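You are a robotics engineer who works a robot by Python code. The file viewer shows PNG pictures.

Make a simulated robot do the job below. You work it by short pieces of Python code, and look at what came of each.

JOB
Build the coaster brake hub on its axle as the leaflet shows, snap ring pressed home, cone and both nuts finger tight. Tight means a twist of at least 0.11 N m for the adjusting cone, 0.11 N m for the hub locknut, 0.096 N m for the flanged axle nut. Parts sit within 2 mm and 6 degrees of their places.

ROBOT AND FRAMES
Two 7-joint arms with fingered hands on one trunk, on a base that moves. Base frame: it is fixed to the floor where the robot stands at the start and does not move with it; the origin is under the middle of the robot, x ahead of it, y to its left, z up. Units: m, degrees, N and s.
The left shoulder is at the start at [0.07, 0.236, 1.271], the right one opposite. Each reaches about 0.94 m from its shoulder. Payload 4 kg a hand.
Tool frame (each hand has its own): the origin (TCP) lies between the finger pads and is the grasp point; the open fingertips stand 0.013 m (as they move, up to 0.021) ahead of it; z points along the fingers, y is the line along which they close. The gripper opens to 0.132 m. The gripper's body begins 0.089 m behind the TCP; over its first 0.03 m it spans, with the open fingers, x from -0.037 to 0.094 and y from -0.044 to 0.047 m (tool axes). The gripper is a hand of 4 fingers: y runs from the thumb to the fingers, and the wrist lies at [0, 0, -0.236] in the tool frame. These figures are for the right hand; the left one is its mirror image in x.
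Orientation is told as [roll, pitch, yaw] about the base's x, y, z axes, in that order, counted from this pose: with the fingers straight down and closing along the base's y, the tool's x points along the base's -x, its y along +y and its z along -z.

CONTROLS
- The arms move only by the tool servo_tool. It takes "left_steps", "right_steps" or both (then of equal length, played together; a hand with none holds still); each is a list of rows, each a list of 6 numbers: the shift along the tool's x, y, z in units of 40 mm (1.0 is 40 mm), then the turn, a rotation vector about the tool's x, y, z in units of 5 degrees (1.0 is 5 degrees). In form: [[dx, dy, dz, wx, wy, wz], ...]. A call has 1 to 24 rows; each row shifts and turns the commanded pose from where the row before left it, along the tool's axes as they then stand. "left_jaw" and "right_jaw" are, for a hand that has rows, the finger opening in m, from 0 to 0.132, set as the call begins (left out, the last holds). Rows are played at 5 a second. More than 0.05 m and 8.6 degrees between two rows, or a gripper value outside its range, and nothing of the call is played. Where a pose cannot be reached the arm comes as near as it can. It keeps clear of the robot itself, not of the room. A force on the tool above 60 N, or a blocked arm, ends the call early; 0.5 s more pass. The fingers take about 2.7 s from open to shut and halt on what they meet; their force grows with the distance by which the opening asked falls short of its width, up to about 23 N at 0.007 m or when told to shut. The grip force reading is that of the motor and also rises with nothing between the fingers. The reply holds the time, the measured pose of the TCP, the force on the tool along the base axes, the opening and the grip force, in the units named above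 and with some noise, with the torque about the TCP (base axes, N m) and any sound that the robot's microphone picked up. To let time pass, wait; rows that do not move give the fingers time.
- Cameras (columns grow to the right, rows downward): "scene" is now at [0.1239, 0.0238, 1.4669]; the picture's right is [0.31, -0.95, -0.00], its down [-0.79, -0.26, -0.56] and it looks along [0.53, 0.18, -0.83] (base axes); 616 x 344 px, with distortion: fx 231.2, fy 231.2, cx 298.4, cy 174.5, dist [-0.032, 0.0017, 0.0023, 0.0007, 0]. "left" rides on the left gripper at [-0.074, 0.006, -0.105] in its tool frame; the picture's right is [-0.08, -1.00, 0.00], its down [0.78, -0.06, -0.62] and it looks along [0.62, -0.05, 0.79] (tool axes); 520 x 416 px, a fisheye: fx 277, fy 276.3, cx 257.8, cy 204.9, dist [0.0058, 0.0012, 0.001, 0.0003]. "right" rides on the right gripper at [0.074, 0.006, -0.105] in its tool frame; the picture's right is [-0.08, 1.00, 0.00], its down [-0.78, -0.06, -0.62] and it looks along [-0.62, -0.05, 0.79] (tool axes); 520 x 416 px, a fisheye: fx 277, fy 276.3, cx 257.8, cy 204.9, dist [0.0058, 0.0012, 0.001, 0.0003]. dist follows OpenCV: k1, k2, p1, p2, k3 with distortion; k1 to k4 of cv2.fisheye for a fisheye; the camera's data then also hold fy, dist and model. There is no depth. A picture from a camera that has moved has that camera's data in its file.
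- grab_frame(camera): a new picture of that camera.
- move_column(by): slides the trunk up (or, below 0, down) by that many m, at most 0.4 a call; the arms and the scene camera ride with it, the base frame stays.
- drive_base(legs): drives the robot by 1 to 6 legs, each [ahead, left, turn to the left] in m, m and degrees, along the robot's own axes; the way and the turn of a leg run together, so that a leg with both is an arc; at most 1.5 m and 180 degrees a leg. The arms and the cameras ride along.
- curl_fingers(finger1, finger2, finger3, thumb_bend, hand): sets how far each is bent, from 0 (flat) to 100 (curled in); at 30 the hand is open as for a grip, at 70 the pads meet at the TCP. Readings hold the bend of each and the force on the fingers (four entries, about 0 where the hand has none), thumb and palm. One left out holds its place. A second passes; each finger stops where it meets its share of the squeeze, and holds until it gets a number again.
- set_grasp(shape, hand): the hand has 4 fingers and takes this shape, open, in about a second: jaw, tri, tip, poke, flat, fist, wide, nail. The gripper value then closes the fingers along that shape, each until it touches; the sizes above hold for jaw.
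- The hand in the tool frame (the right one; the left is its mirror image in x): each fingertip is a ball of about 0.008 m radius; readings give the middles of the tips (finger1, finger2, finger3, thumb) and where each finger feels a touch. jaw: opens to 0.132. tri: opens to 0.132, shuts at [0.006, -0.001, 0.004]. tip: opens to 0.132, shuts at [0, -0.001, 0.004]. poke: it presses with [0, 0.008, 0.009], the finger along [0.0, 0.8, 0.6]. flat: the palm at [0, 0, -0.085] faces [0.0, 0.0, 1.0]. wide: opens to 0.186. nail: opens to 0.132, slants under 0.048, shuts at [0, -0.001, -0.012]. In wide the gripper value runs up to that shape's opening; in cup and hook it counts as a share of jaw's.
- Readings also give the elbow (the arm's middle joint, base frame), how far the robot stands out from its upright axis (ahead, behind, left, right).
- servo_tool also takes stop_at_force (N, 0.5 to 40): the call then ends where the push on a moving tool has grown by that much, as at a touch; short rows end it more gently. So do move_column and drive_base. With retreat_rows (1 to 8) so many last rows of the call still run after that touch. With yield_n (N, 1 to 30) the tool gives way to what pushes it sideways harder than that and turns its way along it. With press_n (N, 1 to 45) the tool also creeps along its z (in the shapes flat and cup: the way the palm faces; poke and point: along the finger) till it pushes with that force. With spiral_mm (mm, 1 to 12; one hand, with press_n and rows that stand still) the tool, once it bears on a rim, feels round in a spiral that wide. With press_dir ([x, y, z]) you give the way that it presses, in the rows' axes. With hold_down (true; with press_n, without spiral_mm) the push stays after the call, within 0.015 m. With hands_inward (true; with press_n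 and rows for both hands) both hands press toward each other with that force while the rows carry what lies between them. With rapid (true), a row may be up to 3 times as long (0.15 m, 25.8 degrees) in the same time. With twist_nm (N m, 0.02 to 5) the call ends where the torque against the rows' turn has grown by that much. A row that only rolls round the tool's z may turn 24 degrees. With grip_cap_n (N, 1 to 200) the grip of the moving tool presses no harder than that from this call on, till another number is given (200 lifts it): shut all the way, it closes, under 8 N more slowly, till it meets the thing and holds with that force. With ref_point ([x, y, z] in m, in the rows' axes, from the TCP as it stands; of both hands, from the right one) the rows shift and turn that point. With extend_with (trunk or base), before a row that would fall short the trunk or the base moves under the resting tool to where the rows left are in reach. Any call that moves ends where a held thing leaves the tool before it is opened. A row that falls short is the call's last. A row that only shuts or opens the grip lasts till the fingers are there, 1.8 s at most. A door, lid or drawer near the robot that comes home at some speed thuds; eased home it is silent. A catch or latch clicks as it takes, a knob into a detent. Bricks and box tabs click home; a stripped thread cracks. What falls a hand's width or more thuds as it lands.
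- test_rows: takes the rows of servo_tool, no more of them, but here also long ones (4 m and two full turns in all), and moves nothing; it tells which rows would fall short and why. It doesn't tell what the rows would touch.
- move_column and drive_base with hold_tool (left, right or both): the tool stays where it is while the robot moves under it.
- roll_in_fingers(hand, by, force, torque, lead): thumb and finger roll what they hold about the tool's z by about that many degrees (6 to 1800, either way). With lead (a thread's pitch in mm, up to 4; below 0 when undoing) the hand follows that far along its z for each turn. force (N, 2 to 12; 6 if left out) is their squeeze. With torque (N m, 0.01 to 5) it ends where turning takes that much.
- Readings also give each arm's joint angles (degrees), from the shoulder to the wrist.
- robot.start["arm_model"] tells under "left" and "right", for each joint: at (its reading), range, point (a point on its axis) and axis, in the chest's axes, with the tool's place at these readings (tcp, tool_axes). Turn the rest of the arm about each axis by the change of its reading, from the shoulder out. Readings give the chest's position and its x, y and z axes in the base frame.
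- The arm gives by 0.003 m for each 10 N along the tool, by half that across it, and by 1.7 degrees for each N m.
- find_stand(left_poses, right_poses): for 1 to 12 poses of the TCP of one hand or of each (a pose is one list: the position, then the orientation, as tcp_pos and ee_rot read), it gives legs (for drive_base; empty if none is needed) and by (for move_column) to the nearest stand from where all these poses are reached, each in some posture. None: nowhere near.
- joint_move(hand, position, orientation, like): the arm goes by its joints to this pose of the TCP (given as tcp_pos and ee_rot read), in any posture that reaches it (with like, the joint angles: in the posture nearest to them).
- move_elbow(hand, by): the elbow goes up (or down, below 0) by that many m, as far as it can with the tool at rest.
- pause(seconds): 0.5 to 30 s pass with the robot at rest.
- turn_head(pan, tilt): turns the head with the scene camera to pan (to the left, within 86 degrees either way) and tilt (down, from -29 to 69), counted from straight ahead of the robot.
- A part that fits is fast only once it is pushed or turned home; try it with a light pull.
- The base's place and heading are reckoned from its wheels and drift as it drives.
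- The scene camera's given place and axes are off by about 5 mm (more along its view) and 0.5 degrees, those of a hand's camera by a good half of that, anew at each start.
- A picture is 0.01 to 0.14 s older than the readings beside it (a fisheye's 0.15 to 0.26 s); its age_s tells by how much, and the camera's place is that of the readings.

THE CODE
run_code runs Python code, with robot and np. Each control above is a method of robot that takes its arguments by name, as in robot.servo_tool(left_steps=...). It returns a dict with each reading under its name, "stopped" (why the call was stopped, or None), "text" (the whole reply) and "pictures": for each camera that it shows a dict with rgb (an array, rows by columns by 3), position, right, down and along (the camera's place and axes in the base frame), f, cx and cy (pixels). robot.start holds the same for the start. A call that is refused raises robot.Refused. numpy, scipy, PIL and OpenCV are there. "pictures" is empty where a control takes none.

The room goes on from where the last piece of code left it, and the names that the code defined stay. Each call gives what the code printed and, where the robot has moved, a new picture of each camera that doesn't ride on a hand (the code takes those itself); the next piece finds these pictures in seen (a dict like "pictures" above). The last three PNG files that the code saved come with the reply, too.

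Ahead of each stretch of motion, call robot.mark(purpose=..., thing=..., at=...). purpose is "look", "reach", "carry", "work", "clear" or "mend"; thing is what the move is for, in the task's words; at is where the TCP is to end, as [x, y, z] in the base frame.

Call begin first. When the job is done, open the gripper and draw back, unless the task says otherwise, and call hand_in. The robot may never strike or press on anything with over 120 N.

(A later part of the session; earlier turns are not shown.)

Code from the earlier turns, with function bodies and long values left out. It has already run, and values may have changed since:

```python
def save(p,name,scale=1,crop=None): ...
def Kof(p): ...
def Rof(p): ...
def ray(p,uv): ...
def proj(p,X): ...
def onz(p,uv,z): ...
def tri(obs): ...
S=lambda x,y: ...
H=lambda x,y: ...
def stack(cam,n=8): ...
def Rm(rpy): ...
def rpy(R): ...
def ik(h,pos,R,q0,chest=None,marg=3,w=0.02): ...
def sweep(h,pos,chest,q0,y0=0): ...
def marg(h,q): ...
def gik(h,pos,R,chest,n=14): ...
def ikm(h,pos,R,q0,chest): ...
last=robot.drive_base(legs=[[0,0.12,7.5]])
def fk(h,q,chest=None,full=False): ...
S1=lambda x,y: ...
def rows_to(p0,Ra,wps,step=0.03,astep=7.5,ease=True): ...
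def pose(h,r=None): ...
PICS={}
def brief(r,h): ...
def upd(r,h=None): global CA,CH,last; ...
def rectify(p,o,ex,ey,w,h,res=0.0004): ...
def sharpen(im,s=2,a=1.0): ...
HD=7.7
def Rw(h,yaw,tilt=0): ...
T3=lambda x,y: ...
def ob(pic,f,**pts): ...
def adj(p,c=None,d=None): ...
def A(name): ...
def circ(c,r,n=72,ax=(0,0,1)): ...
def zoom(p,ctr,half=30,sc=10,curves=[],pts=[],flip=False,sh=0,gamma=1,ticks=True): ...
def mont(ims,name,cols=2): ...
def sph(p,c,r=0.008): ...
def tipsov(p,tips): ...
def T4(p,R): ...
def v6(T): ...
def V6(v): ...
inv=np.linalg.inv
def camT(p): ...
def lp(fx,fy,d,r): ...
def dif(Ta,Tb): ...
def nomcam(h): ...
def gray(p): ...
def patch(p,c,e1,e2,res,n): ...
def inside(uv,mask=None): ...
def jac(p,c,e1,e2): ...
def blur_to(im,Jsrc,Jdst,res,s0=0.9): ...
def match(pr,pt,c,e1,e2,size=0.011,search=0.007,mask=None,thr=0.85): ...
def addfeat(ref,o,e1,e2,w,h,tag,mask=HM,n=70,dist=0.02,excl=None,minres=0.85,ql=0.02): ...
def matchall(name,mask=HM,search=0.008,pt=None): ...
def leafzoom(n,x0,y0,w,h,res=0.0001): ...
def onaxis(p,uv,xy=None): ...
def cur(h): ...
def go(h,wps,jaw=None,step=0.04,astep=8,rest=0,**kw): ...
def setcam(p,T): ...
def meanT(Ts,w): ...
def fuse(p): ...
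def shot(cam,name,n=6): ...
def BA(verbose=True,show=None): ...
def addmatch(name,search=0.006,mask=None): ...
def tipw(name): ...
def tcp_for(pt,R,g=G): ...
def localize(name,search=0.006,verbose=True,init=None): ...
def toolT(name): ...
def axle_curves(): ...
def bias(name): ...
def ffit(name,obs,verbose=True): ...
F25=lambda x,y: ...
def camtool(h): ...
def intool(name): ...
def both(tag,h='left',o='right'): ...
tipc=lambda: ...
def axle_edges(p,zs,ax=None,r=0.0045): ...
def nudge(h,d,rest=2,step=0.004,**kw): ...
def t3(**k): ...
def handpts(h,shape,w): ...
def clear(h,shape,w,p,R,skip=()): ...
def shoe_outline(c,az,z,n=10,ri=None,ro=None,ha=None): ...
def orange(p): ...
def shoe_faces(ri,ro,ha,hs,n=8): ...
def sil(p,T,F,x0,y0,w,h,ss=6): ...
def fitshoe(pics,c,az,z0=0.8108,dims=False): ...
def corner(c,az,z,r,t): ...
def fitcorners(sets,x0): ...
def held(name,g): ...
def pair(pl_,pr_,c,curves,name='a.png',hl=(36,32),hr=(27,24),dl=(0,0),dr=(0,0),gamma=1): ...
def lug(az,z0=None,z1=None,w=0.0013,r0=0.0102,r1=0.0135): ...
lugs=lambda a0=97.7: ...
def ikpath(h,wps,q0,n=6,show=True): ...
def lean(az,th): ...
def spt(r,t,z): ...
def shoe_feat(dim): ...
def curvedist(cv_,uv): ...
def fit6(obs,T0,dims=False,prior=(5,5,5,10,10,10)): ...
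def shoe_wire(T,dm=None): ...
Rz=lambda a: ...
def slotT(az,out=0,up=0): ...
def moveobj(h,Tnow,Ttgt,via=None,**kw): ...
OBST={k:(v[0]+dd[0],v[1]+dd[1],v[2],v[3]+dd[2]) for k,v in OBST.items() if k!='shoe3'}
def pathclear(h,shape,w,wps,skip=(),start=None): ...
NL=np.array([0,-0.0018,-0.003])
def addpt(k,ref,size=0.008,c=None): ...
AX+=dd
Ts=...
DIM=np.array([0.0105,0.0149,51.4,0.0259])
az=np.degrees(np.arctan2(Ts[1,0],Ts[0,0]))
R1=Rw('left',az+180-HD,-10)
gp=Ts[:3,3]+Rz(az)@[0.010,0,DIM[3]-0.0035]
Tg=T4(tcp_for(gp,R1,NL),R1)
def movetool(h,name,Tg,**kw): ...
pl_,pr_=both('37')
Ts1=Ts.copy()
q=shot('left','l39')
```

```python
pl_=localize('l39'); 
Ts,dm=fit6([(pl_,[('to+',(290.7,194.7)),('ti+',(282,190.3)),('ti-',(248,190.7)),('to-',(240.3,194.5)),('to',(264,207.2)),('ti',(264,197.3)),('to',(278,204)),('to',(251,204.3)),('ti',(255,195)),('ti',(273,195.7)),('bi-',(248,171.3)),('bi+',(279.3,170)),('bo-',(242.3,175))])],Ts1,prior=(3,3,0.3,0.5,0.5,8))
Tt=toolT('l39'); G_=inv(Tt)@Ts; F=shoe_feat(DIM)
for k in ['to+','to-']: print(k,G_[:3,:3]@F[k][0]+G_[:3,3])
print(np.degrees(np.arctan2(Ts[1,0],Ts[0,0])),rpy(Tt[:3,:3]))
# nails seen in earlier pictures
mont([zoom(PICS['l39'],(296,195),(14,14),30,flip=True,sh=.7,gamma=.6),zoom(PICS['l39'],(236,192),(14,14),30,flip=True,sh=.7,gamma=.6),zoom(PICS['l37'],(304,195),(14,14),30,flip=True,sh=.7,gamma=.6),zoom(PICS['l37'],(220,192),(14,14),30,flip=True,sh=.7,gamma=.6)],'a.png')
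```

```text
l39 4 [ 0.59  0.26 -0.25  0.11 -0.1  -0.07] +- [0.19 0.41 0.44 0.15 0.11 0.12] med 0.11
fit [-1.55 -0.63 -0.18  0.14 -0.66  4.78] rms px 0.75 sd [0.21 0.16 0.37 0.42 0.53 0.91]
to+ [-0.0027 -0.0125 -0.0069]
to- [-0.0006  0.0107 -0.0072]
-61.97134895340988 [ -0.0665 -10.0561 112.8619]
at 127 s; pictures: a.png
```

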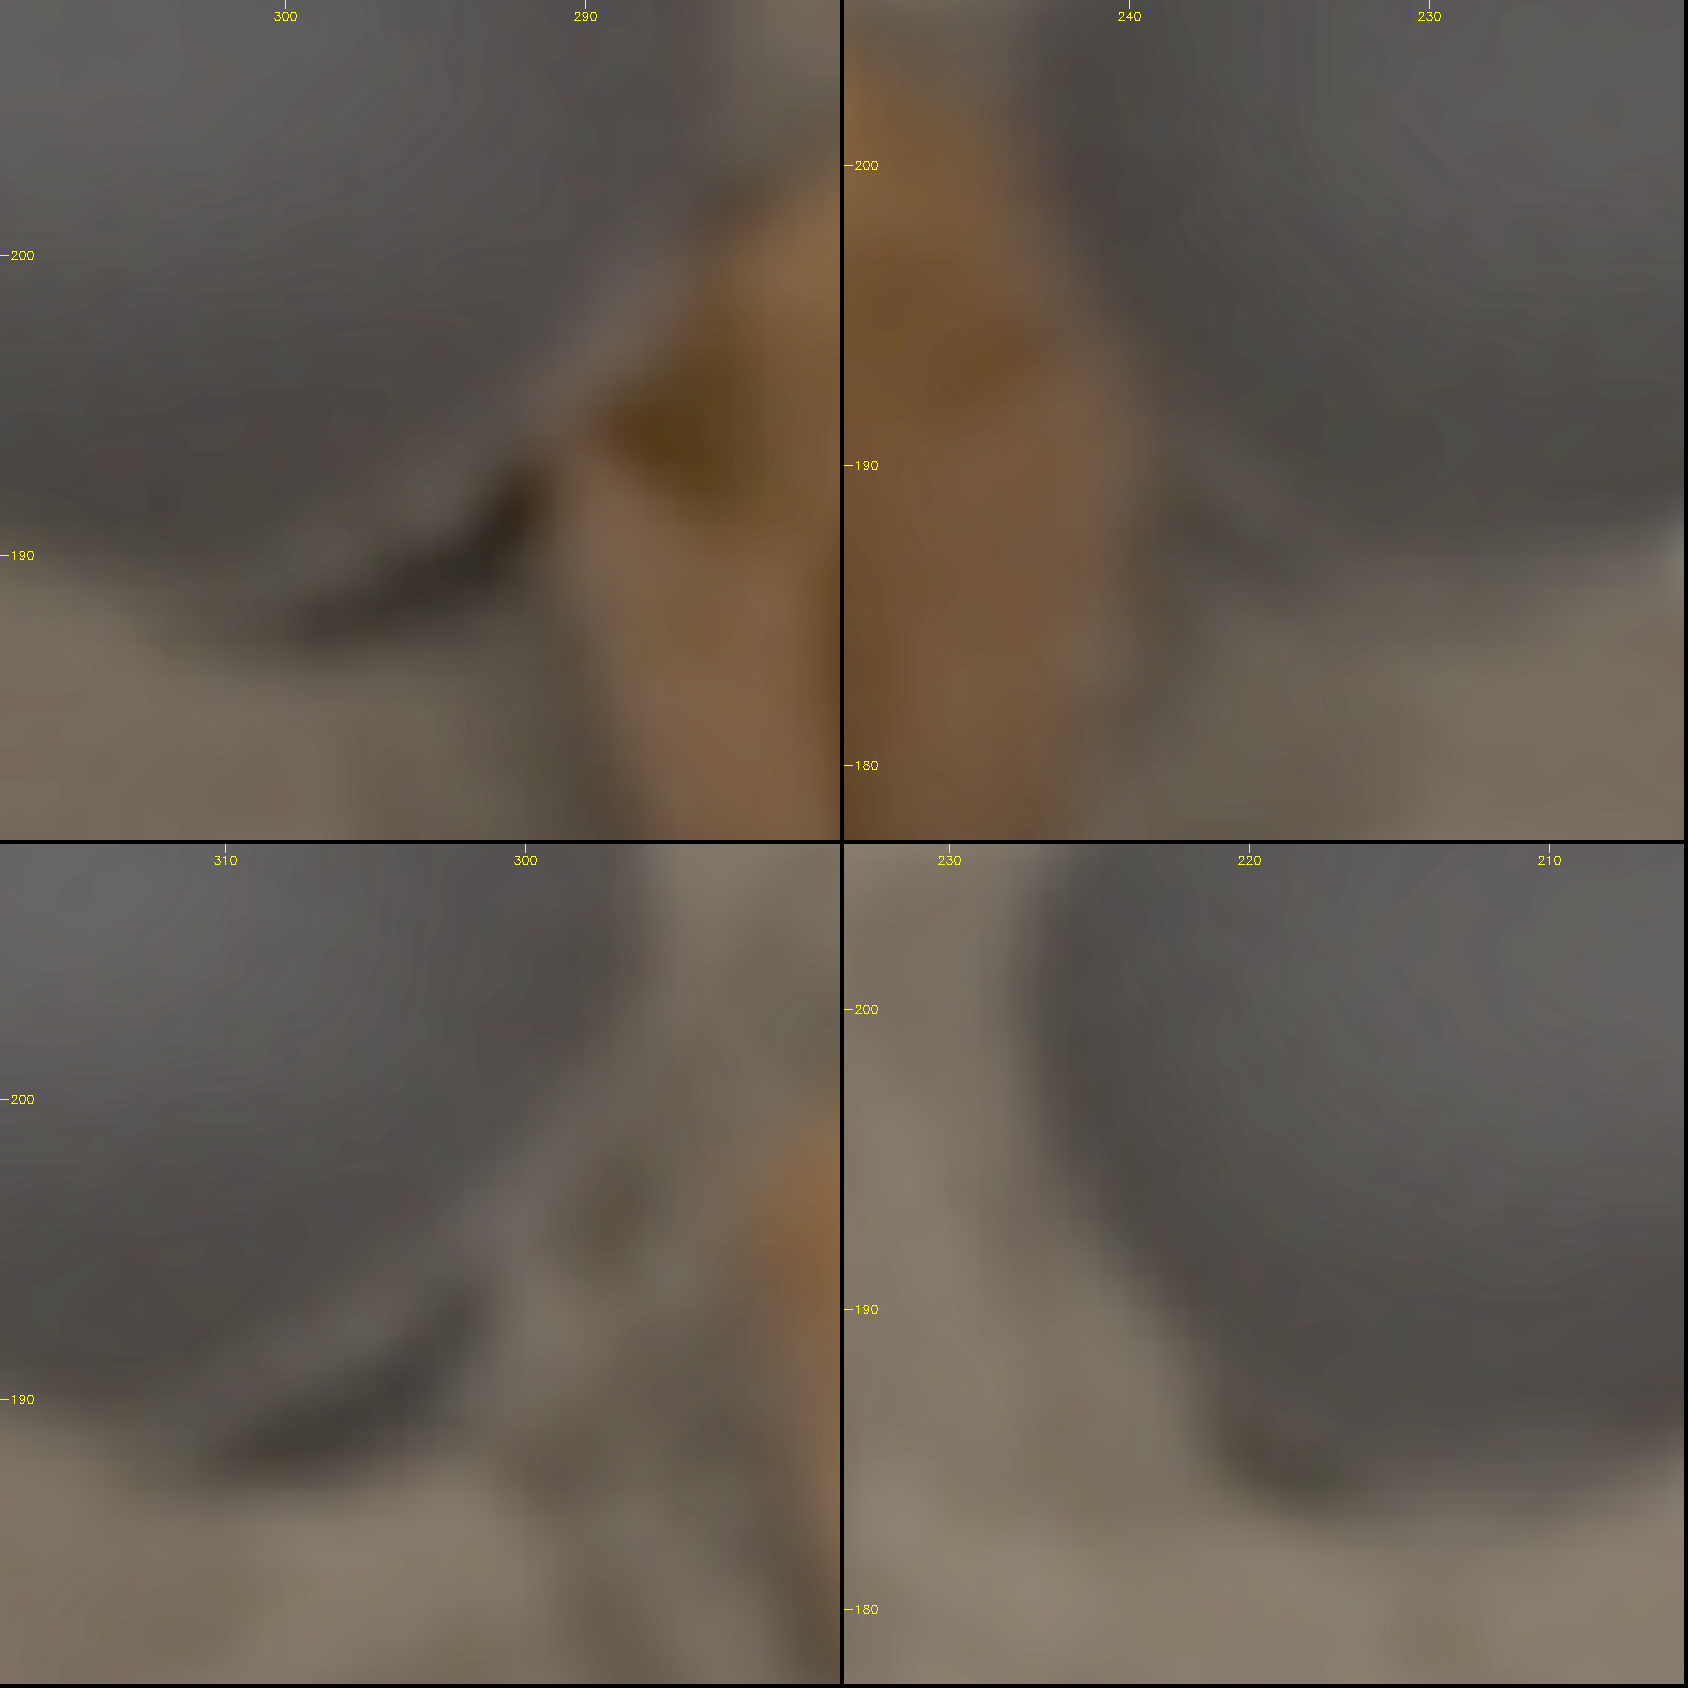

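```python
robot.mark(purpose='carry',thing='second brake shoe',at=[float(AX[0]+0.008),float(AX[1]+0.006),0.888])
nudge('left',[0,0,0.004],rest=2,step=0.002); print(last['left_fingertips'],last.get('left_touch'))
q=shot('left','l40')
mont([zoom(x,(265,190),(44,30),10,flip=True,sh=.7,gamma=.85) for x in (PICS['l39'],q)],'a.png',2)
```

```text
t=127.8 left pos=[0.4455, 0.3226, 0.8292] rot=[0.1, -10.1, 112.7] F=[0.1, 0.1, 0.0] M=[-0.03, 0.02, 0.0] open=0.018 grip=3.1 ff=[0.1, 1.5, 0.1, 0.0, 1.5, 0.0] || left joints allow a turn about the tool's z of: [180.0, -170.0]
   read-cmd [ 0.   0.7 -1.   0.1  0.1 -0.3]
[[-0.0228, 0.0905, -0.0015], [0.0006, 0.016, -0.0116], [0.0223, 0.0911, -0.0028], [-0.0002, -0.0196, -0.0131]] [None, [-0.0001, 0.0106, -0.005], None, [-0.0029, -0.0128, -0.0039]]
at 128 s; pictures: scene, a.png
```

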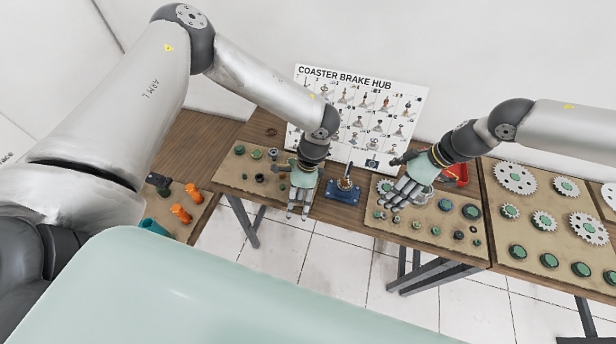

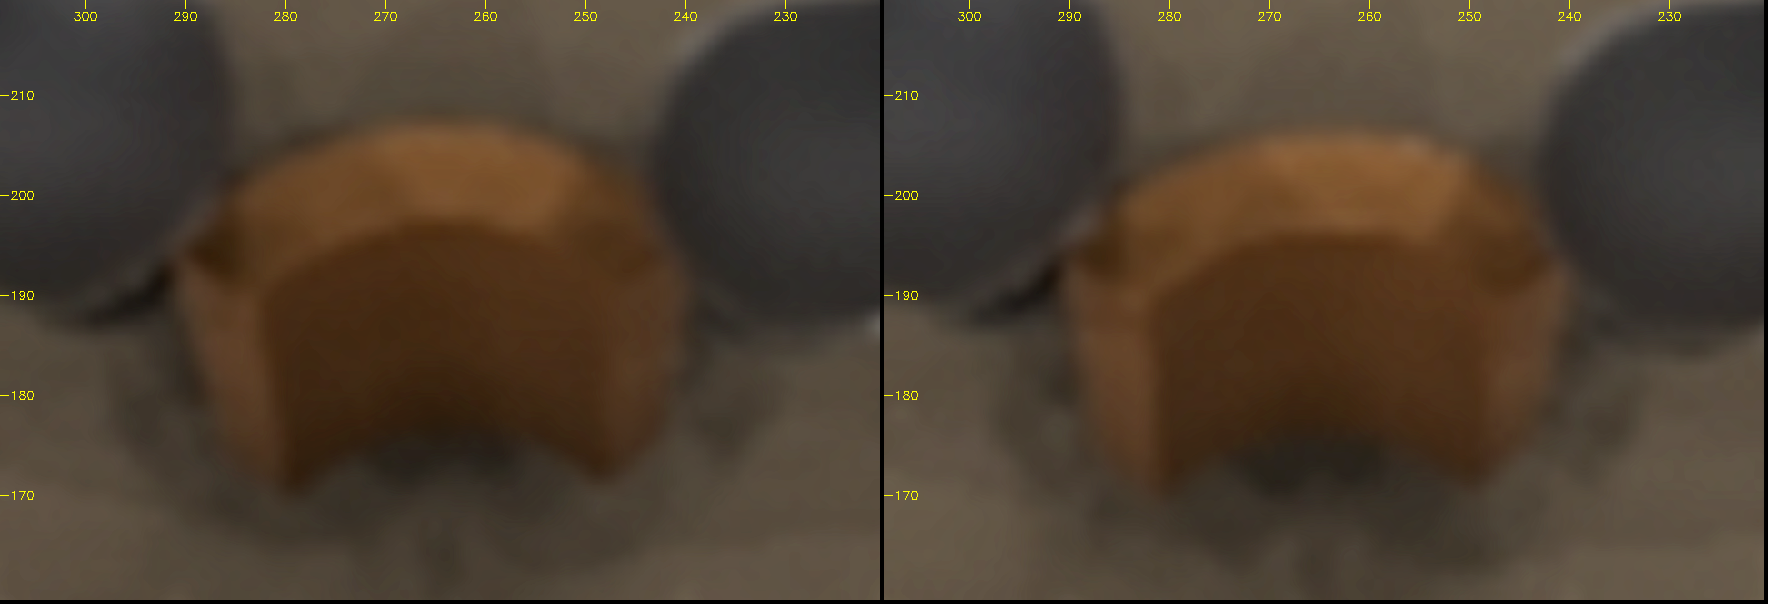

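```python
nudge('left',[0,0,0.006],rest=3,step=0.002,grip_cap_n=5,jaw=0); print(last['left_fingertips'],last.get('left_touch'))
q2=shot('left','l41')
mont([zoom(x,(265,190),(44,30),10,flip=True,sh=.7,gamma=.85) for x in (q,q2)],'a.png',2)
```

```text
t=129.1 left pos=[0.4439, 0.3224, 0.837] rot=[0.1, -10.1, 112.7] F=[0.7, 0.2, 0.7] M=[0.0, 0.01, 0.0] open=0.018 grip=2.9 ff=[0.0, 1.6, 0.1, 0.0, 1.6, 0.1] || left joints allow a turn about the tool's z of: [180.0, -170.0]
   read-cmd [-1.6  0.5  0.8  0.1  0.1 -0.3]
[[-0.0228, 0.0905, -0.0015], [0.0006, 0.016, -0.0116], [0.0223, 0.0911, -0.0028], [-0.0002, -0.0196, -0.0131]] [None, [0.0003, 0.011, -0.0048], None, [-0.0024, -0.013, -0.0038]]
at 129 s; pictures: scene, a.png
```

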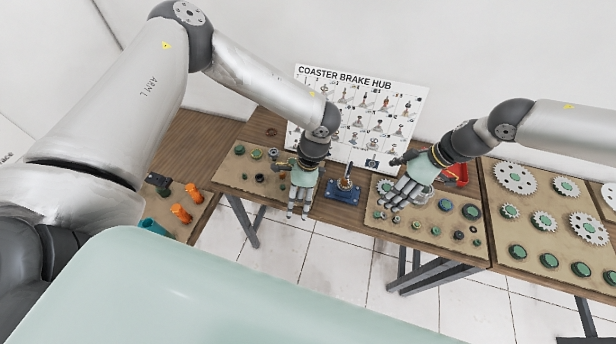

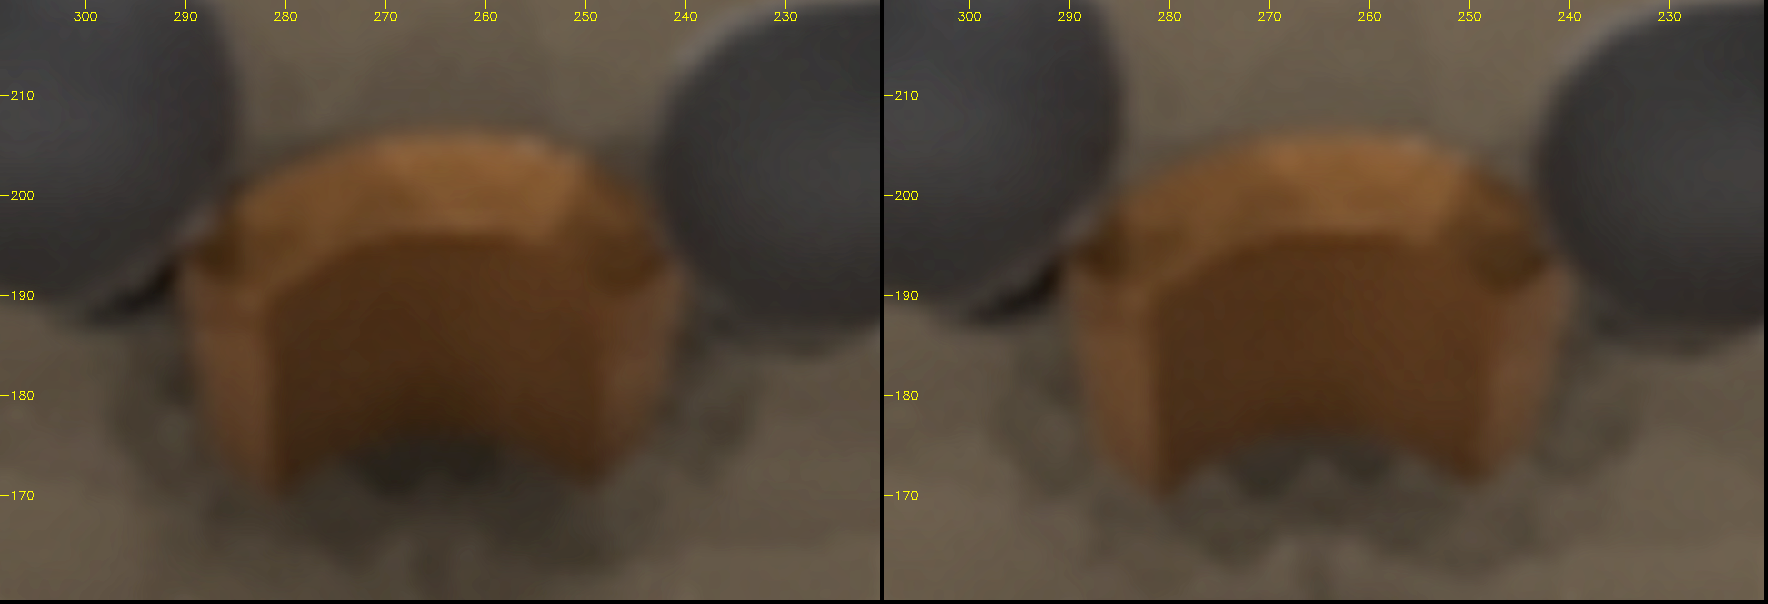

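```python
pt_=intool('l41')
G2,dm=fit6([(pt_,[('to+',(290.3,193.7)),('ti+',(281.7,189.3)),('ti-',(247.7,190)),('to-',(240,193.7)),('to',(264,206.3)),('ti',(264,196.3)),('to',(278,203)),('to',(251,204)),('ti',(255,194.7)),('ti',(273,194.7)),('bi-',(249,170.7)),('bi+',(280.3,169.7)),('bo-',(243.3,174.5))])],G_@T4([0,0,-0.0007],np.eye(3)),prior=(1,1,0.4,3,3,4))
Tg=slotT(37.7,0.0015,0.013)@inv(G2); Rs=Tg[:3,:3]; ph=Tg[:3,3]-np.array([0.0008,0.0012,0.0]); print(ph,rpy(Rs))
p0,R_=cur('left')
wp=[(p0+[0.002,-0.002,0.06],Rz(12)@R_,0.025),(np.array([0.495,0.27,1.0]),Rz(60)@R_,0.03),(np.r_[ph[:2],1.005]+[0.002,0.002,0],Rs,0.02),(ph+[0,0,0.02],Rs,0.02),(ph,Rs,0.007)]
print(pathclear('left','nail',0.02,wp,skip=['stack']+[k for k in OBST if k.startswith('shoe1')]),len(rows_to(p0,R_,wp,0.04,8.4)))
for k in [k for k in OBST if k.startswith('shoe1')]: del OBST[k]
go('left',wp,astep=8.4,rest=2); print(last.get('left_touch'),last['left_joint angles'])
pl_,pr_=both('42'); Ts=toolT('l42')@G2; print(v6(inv(slotT(37.7))@Ts).round(1))
pair(pl_,pr_,np.r_[AX[:2],0.893],[shoe_wire(Ts),shoe_wire(slotT(157.7))],hl=(44,44),hr=(28,28),gamma=0.85)
```

```text
fit [ 0.09  0.18 -0.15  1.81 -0.83  0.75] rms px 0.7 sd [0.22 0.15 0.42 0.62 0.62 0.99]
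[0.5307 0.1978 0.8999] [   2.0282  -11.3489 -148.6183]
[(0.044, 'pegLow'), (0.018, 'axle'), (0.02, 'axle'), (0.007, 'axle'), (0.007, 'axle')] 22
t=134.6 left pos=[0.5301, 0.1984, 0.9006] rot=[2.1, -11.2, -149.2] F=[0.5, -0.5, 0.3] M=[0.01, -0.04, 0.01] open=0.0163 grip=3.0 ff=[0.0, 3.0, 0.0, 0.0, 2.9, 0.0] || left joints allow a turn about the tool's z of: [290.0, -80.0]
   read-cmd [-0.6  0.6  0.7  0.  -0.2 -0.6]
[None, [-0.0001, 0.0113, -0.0046], None, [-0.0049, -0.0116, -0.0025]] [99.6, 7.4, -117.4, 77.2, -63.1, 25.8, 95.3]
l42 11 [-0.95  0.01  1.44  0.05  0.13 -0.19] +- [0.15 0.13 0.24 0.07 0.1  0.04] med 0.25
r42 22 [ 0.22 -0.59 -0.06  0.01 -0.01  0.  ] +- [0.15 0.16 0.18 0.05 0.05 0.05] med 0.04
[-0.8  0.6 14.9  0.1  0.  -0.4]
at 135 s; pictures: scene, a.png
```

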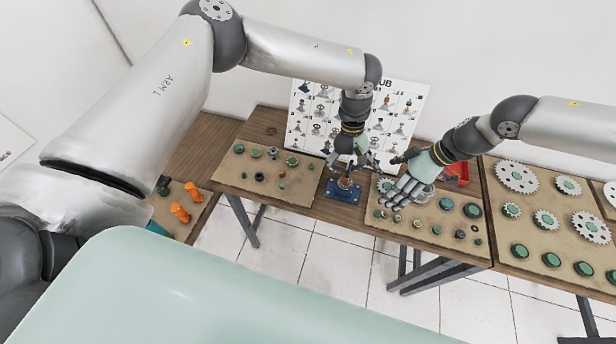

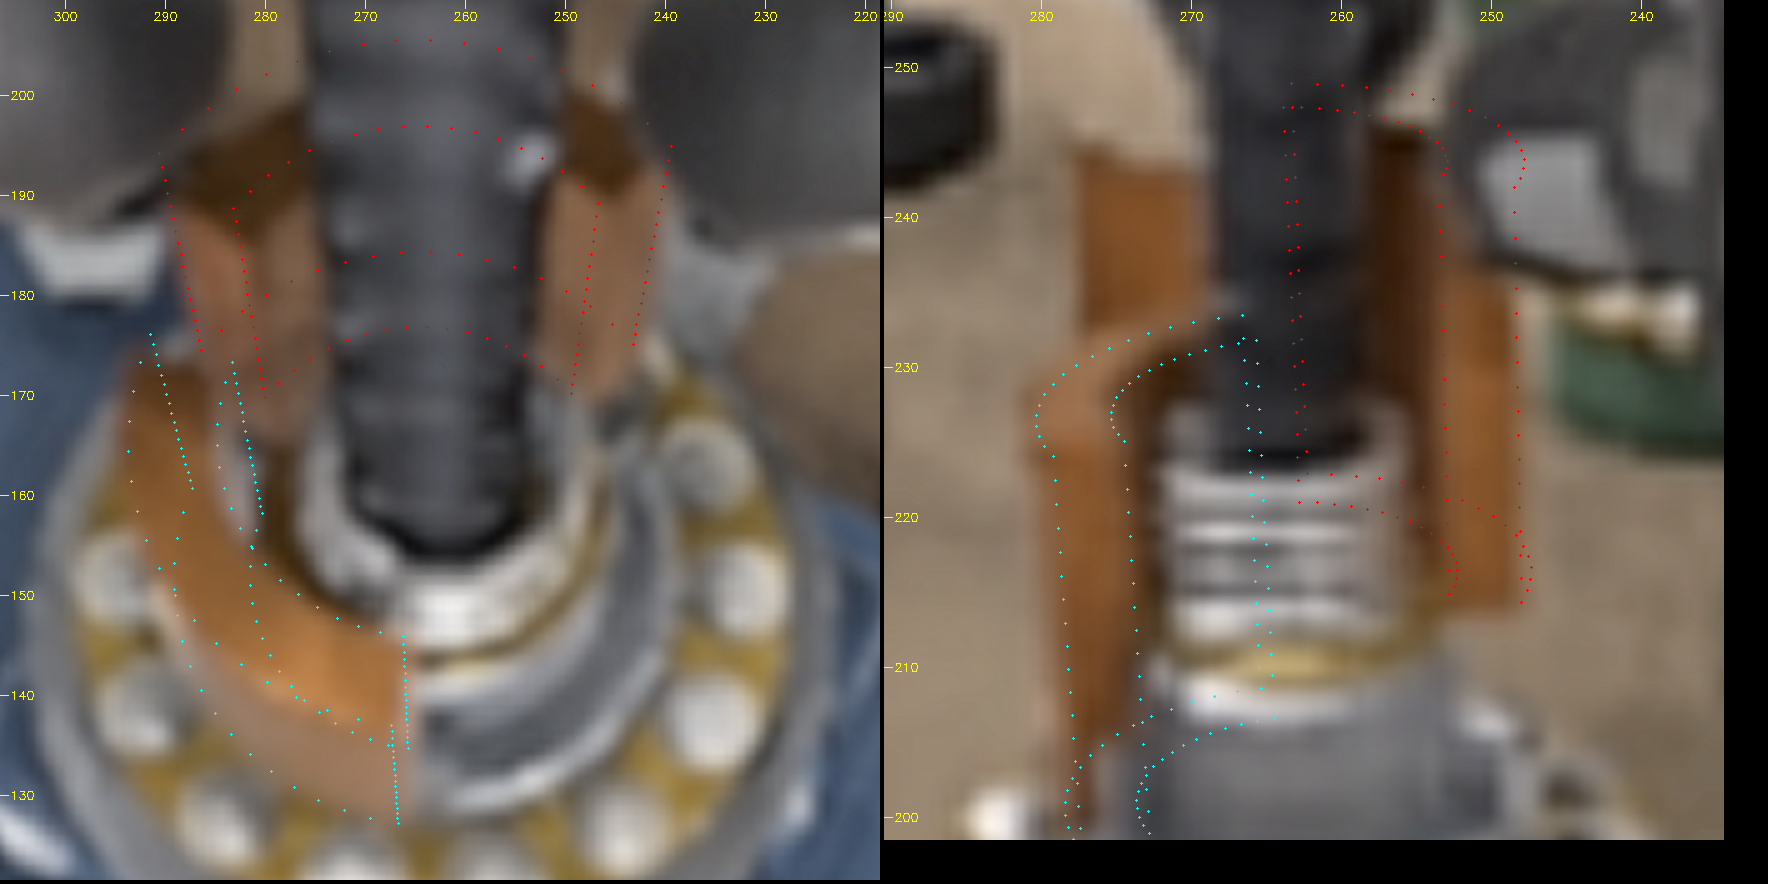

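```python
Ts,dm=fit6([(pl_,[('to+',(289,190.7)),('ti+',(281,186.3)),('ti-',(246.7,189.7)),('to-',(240.3,193.3)),('bi+',(278,165.5)),('bi-',(246.5,169)),('bo-',(241.5,173)),('to',(277,199.7)),('to',(249,201.5)),('ti',(276.5,190))]),
 (pr_,[('bo-',(248.7,213.7)),('bi-',(253.5,214.2)),('vo-',(248.8,228)),('ti',(256,246)),('vi-',(253.5,228))])],Ts,prior=(2,2,1,4,4,6))
print(v6(inv(slotT(37.7))@Ts).round(1)); G2=inv(toolT('l42'))@Ts
pair(pl_,pr_,np.r_[AX[:2],0.897],[shoe_wire(Ts)],hl=(36,36),hr=(24,24),gamma=0.85)
```

```text
fit [-1.41 -0.66 -0.07 -0.81  2.18  3.47] rms px 0.73 sd [0.17 0.15 0.33 0.62 0.64 0.85]
[-2.7 -0.9 15.2 -0.7  2.2  3.1]
at 135 s; pictures: a.png
```

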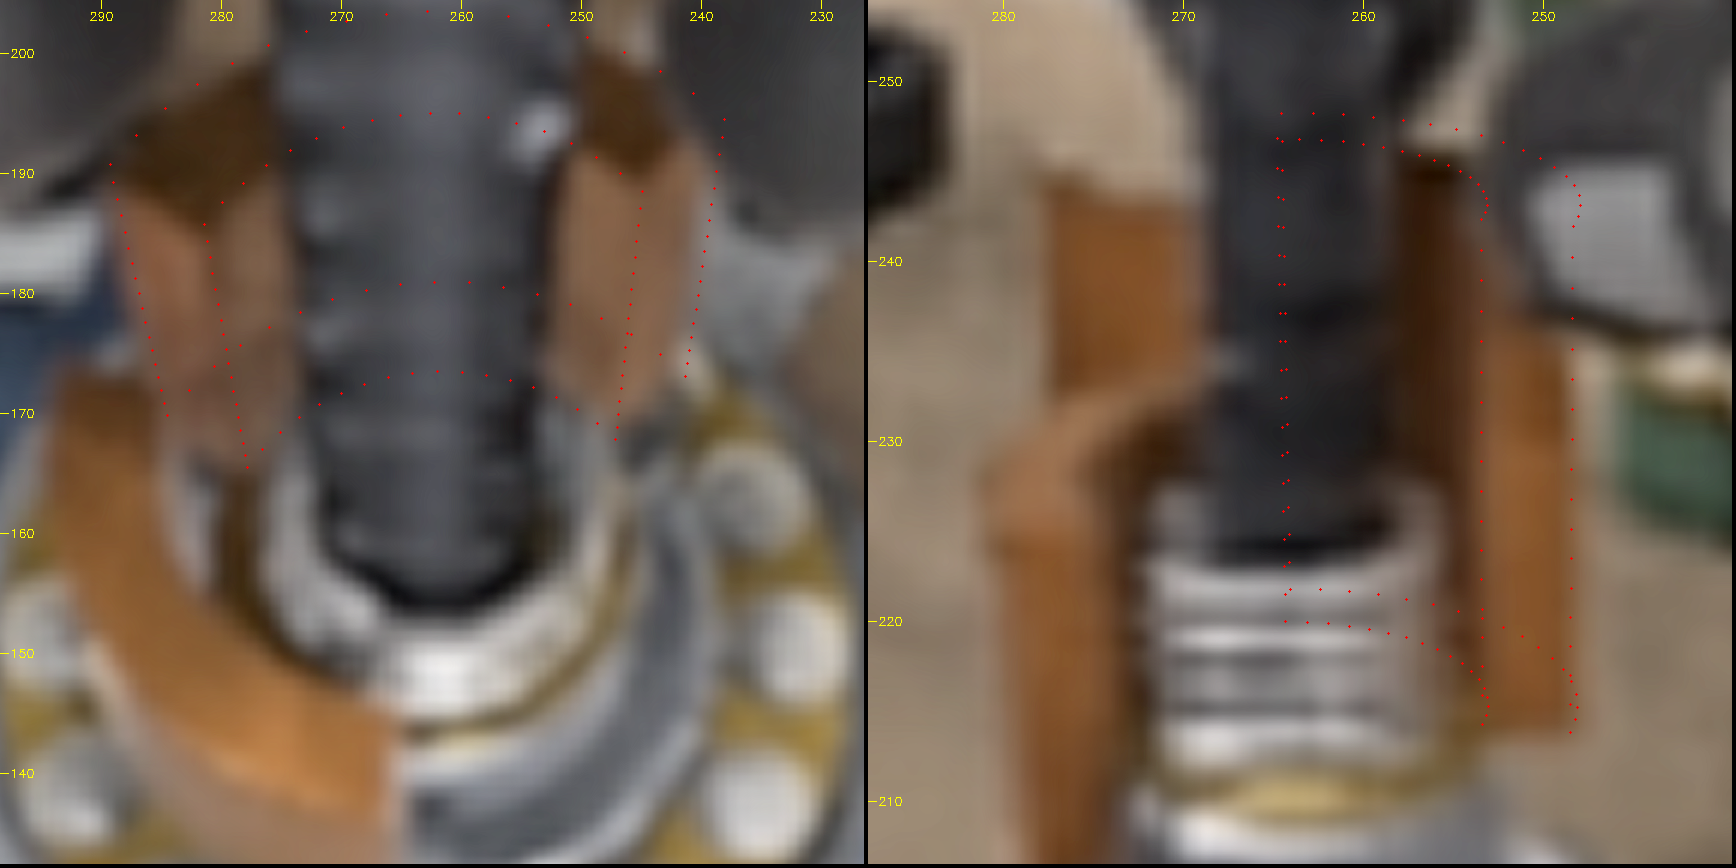

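```python
DIM=np.array([0.0104,0.0147,51.0,0.0259])
moveobj('left',Ts,slotT(37.7,0.0015,0.0135),rest=2,step=0.0025)
pl_,pr_=both('43'); Ts=toolT('l43')@G2; print(v6(inv(slotT(37.7))@Ts).round(1),last.get('left_touch'))
pair(pl_,pr_,np.r_[AX[:2],0.895],[shoe_wire(Ts),lugs()],hl=(36,36),hr=(24,24),gamma=0.85)
```

```text
t=135.5 left pos=[0.5328, 0.201, 0.8999] rot=[1.0, -9.5, -151.6] F=[0.3, -0.3, 0.1] M=[0.02, -0.03, 0.03] open=0.0164 grip=3.3 ff=[0.1, 3.1, 0.1, 0.1, 2.9, 0.1] || left joints allow a turn about the tool's z of: [280.0, -90.0]
   read-cmd [-0.6  1.1  1.3 -0.1  0.2 -0.1]
l43 15 [-1.08  0.75  1.1  -0.09  0.06 -0.18] +- [0.13 0.11 0.21 0.06 0.09 0.03] med 0.20
r43 23 [ 0.26 -0.6  -0.09  0.01 -0.01 -0.  ] +- [0.15 0.16 0.18 0.05 0.05 0.05] med 0.04
[ 1.9  0.6 13.6 -0.1  0.2  0.2] [None, [0.0004, 0.0113, -0.0043], None, [-0.0049, -0.013, -0.0032]]
at 136 s; pictures: scene, a.png
```

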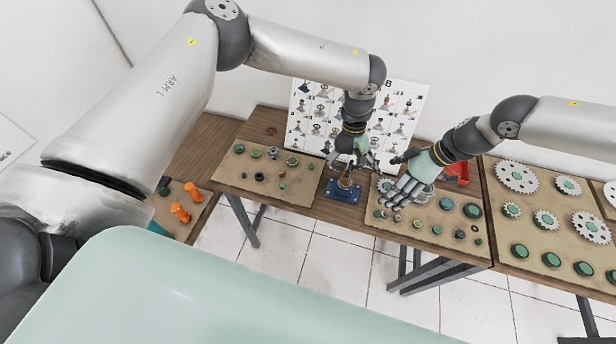

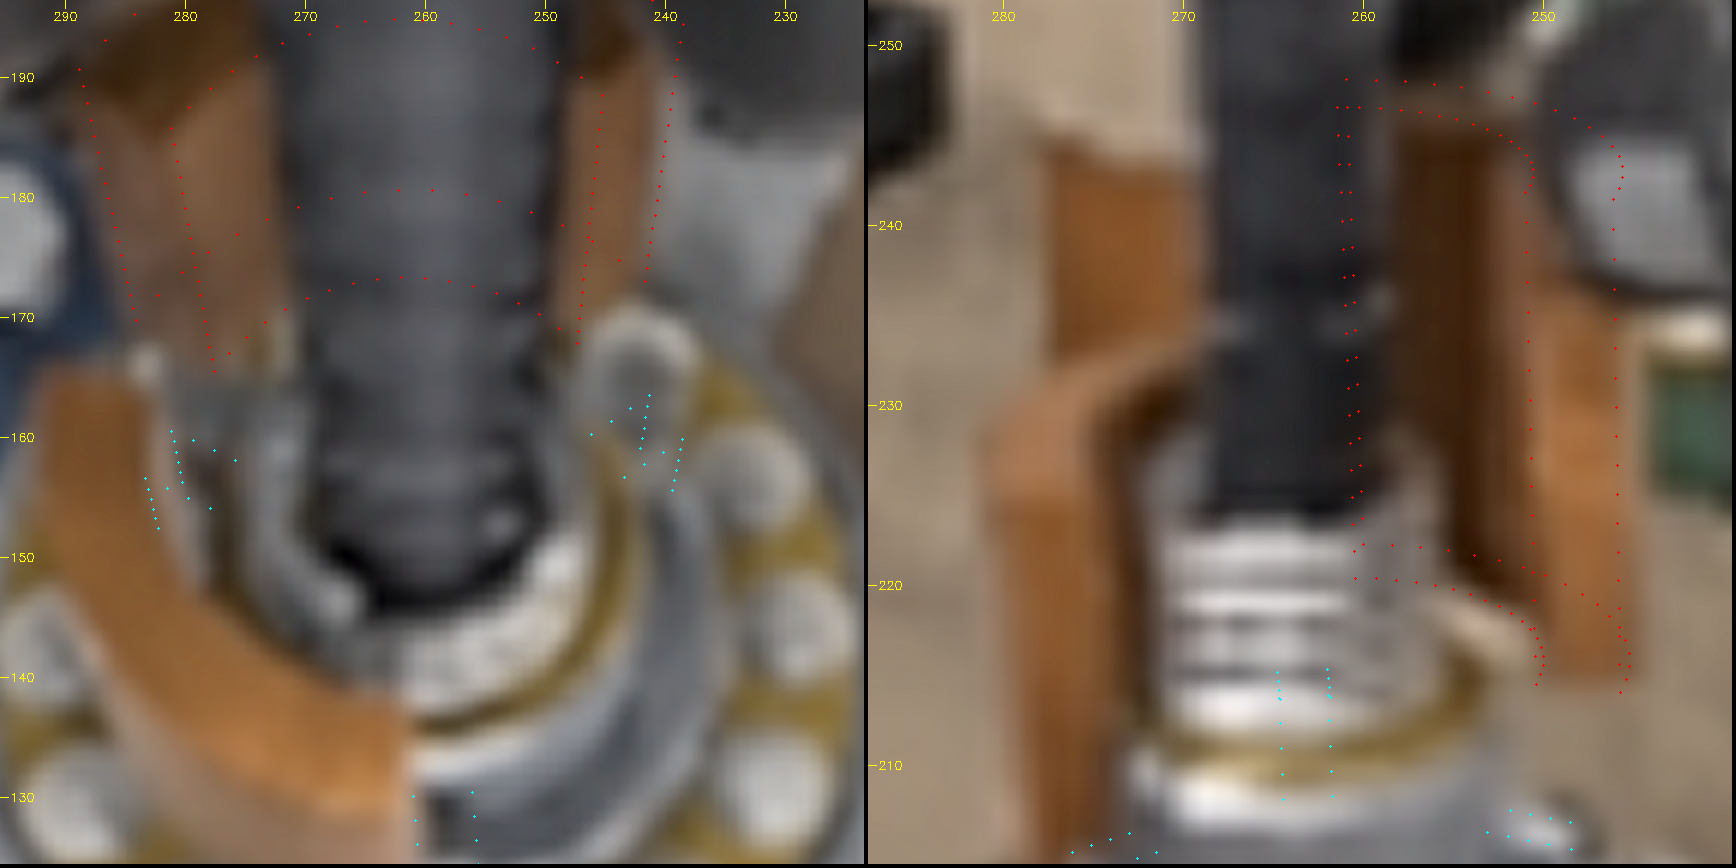

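```python
moveobj('left',Ts,slotT(37.7,0.0009,0.003),rest=2,step=0.003)
pl_,pr_=both('44'); Ts=toolT('l44')@G2; print(v6(inv(slotT(37.7))@Ts).round(1),last.get('left_touch'),last.get('left_mean force'))
pair(pl_,pr_,np.r_[AX[:2],0.884],[shoe_wire(Ts),lugs()],hl=(36,36),hr=(24,24),gamma=0.85)
```

```text
t=136.8 left pos=[0.5324, 0.2002, 0.8889] rot=[0.9, -9.0, -151.7] F=[0.1, -0.5, -0.4] M=[-0.02, 0.0, -0.01] open=0.0164 grip=3.3 ff=[0.0, 3.0, 0.0, 0.0, 2.8, 0.1] || left joints allow a turn about the tool's z of: [280.0, -90.0]
   read-cmd [-0.6  1.4  0.9  0.  -0.1 -0. ]
l44 13 [-1.01  0.26  1.48 -0.08  0.06 -0.02] +- [0.12 0.11 0.19 0.06 0.08 0.03] med 0.23
r44 24 [ 0.35 -0.76 -0.11  0.02  0.01  0.02] +- [0.14 0.14 0.17 0.04 0.04 0.05] med 0.04
[ 0.9 -0.3  3.  -0.  -0.1  0.2] [None, [0.0005, 0.0109, -0.0047], None, [-0.0051, -0.013, -0.0034]] [0.02, -0.52, 0.12]
at 137 s; pictures: scene, a.png
```

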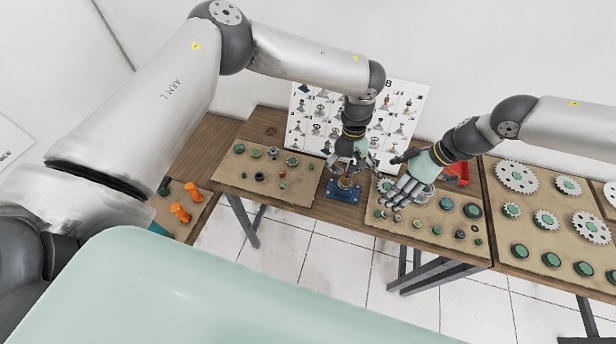

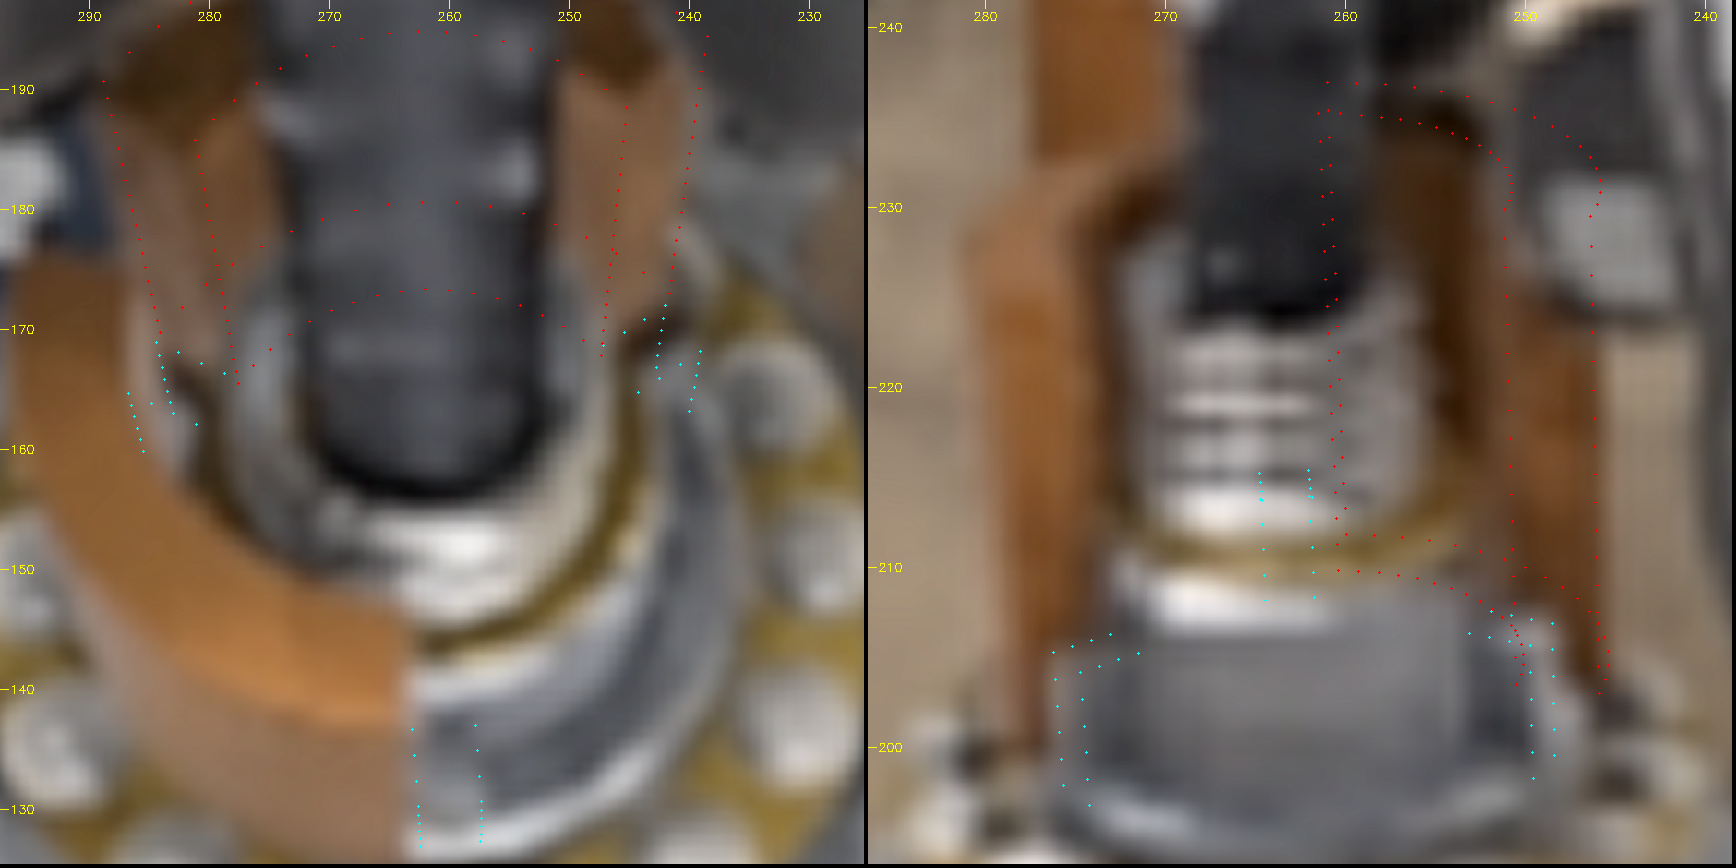

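```python
nudge('left',Rz(37.7)@np.array([-0.0009,0.0002,0])+[0,0,-0.0018],rest=0,step=0.001)
nudge('left',[0,0,-0.0012],rest=3,step=0.0006)
pl_,pr_=both('45'); Ts=toolT('l45')@G2; print(v6(inv(slotT(37.7))@Ts).round(1),last.get('left_touch'),last.get('left_mean force'))
pair(pl_,pr_,np.r_[AX[:2],0.882],[shoe_wire(slotT(37.7))],hl=(36,36),hr=(24,24),gamma=0.85)
```

```text
t=137.6 left pos=[0.5324, 0.1984, 0.8865] rot=[0.9, -9.0, -151.7] F=[-0.1, 0.2, 0.6] M=[0.02, -0.01, -0.02] open=0.0165 grip=2.9 ff=[0.0, 3.1, 0.0, 0.0, 3.3, 0.1] || left joints allow a turn about the tool's z of: [280.0, -90.0]
   read-cmd [ 0.2  0.   0.3  0.  -0.1 -0. ]
t=138.6 left pos=[0.5324, 0.1981, 0.8862] rot=[0.9, -9.0, -151.7] F=[-0.5, 0.6, 1.5] M=[0.03, 0.02, 0.02] open=0.0164 grip=3.3 ff=[0.0, 3.4, 0.0, 0.0, 3.3, 0.0] || left joints allow a turn about the tool's z of: [280.0, -90.0]
   read-cmd [ 0.2 -0.3  1.2  0.  -0.1 -0. ]
l45 11 [-1.44  0.88  2.16 -0.09 -0.12 -0.02] +- [0.12 0.1  0.23 0.06 0.1  0.03] med 0.12
r45 24 [ 0.2  -0.63 -0.05  0.02 -0.01  0.01] +- [0.14 0.14 0.17 0.04 0.04 0.05] med 0.03
[ 0.  -0.1  0.9 -0.2 -0.3  0.2] [None, [0.0001, 0.0116, -0.0043], None, [-0.005, -0.0128, -0.0028]] [-0.01, 0.32, 2.1]
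at 139 s; pictures: scene, a.png
```

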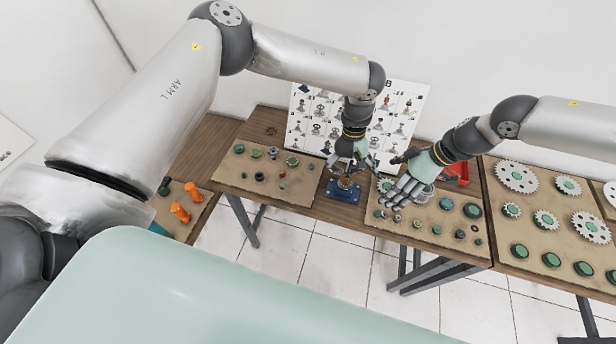

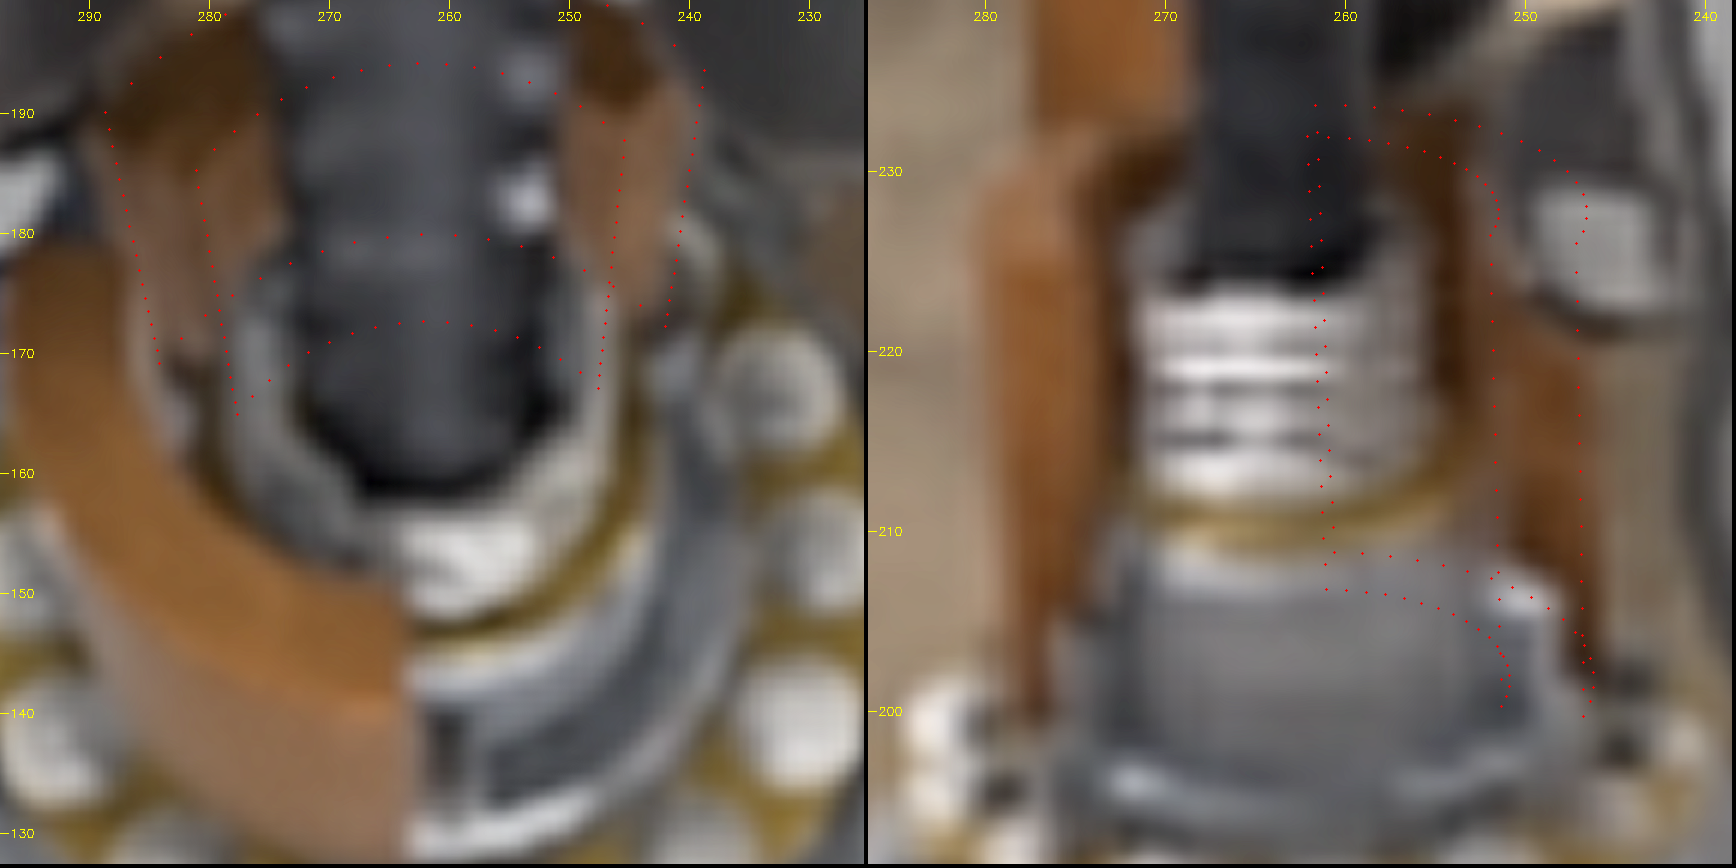

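```python
p0,R_=cur('left')
robot.mark(purpose='clear',thing='second brake shoe',at=list(map(float,p0+[0,0,0.1])))
go('left',[],jaw=0.029,rest=2)
go('left',[(p0+[0,0,0.012],R_,0.004),(p0+[0,0,0.03],R_,0.018)],rest=1)
pl_,pr_=both('46')
pair(pl_,pr_,np.r_[AX[:2],0.882],[shoe_wire(slotT(37.7)),shoe_wire(slotT(157.7))],hl=(36,36),hr=(24,24),gamma=0.85)
```

```text
t=140.2 left pos=[0.5326, 0.2001, 0.8875] rot=[0.9, -9.0, -151.7] F=[0.0, -0.2, 0.2] M=[0.0, 0.03, 0.02] open=0.0283 grip=0.0 ff=[0.0, 0.0, 0.0, 0.0, 0.0, 0.0] || left joints allow a turn about the tool's z of: [280.0, -90.0]
   read-cmd [ 0.4  1.7  2.5  0.  -0.1 -0. ]
t=141.6 left pos=[0.531, 0.1997, 0.9155] rot=[0.9, -9.0, -151.7] F=[-0.3, 0.6, -0.4] M=[-0.01, 0.0, -0.03] open=0.0287 grip=0.1 ff=[0.0, 0.0, 0.0, 0.0, 0.0, 0.0] || left joints allow a turn about the tool's z of: [280.0, -90.0]
   read-cmd [-1.2  1.3  0.5  0.  -0.1 -0. ]
l46 19 [-1.75  0.96  0.94 -0.17 -0.05 -0.06] +- [0.12 0.11 0.2  0.04 0.08 0.03] med 0.15
r46 21 [-0.2  -0.64  0.12  0.02 -0.04  0.  ] +- [0.17 0.19 0.18 0.06 0.05 0.07] med 0.03
at 142 s; pictures: scene, a.png
```

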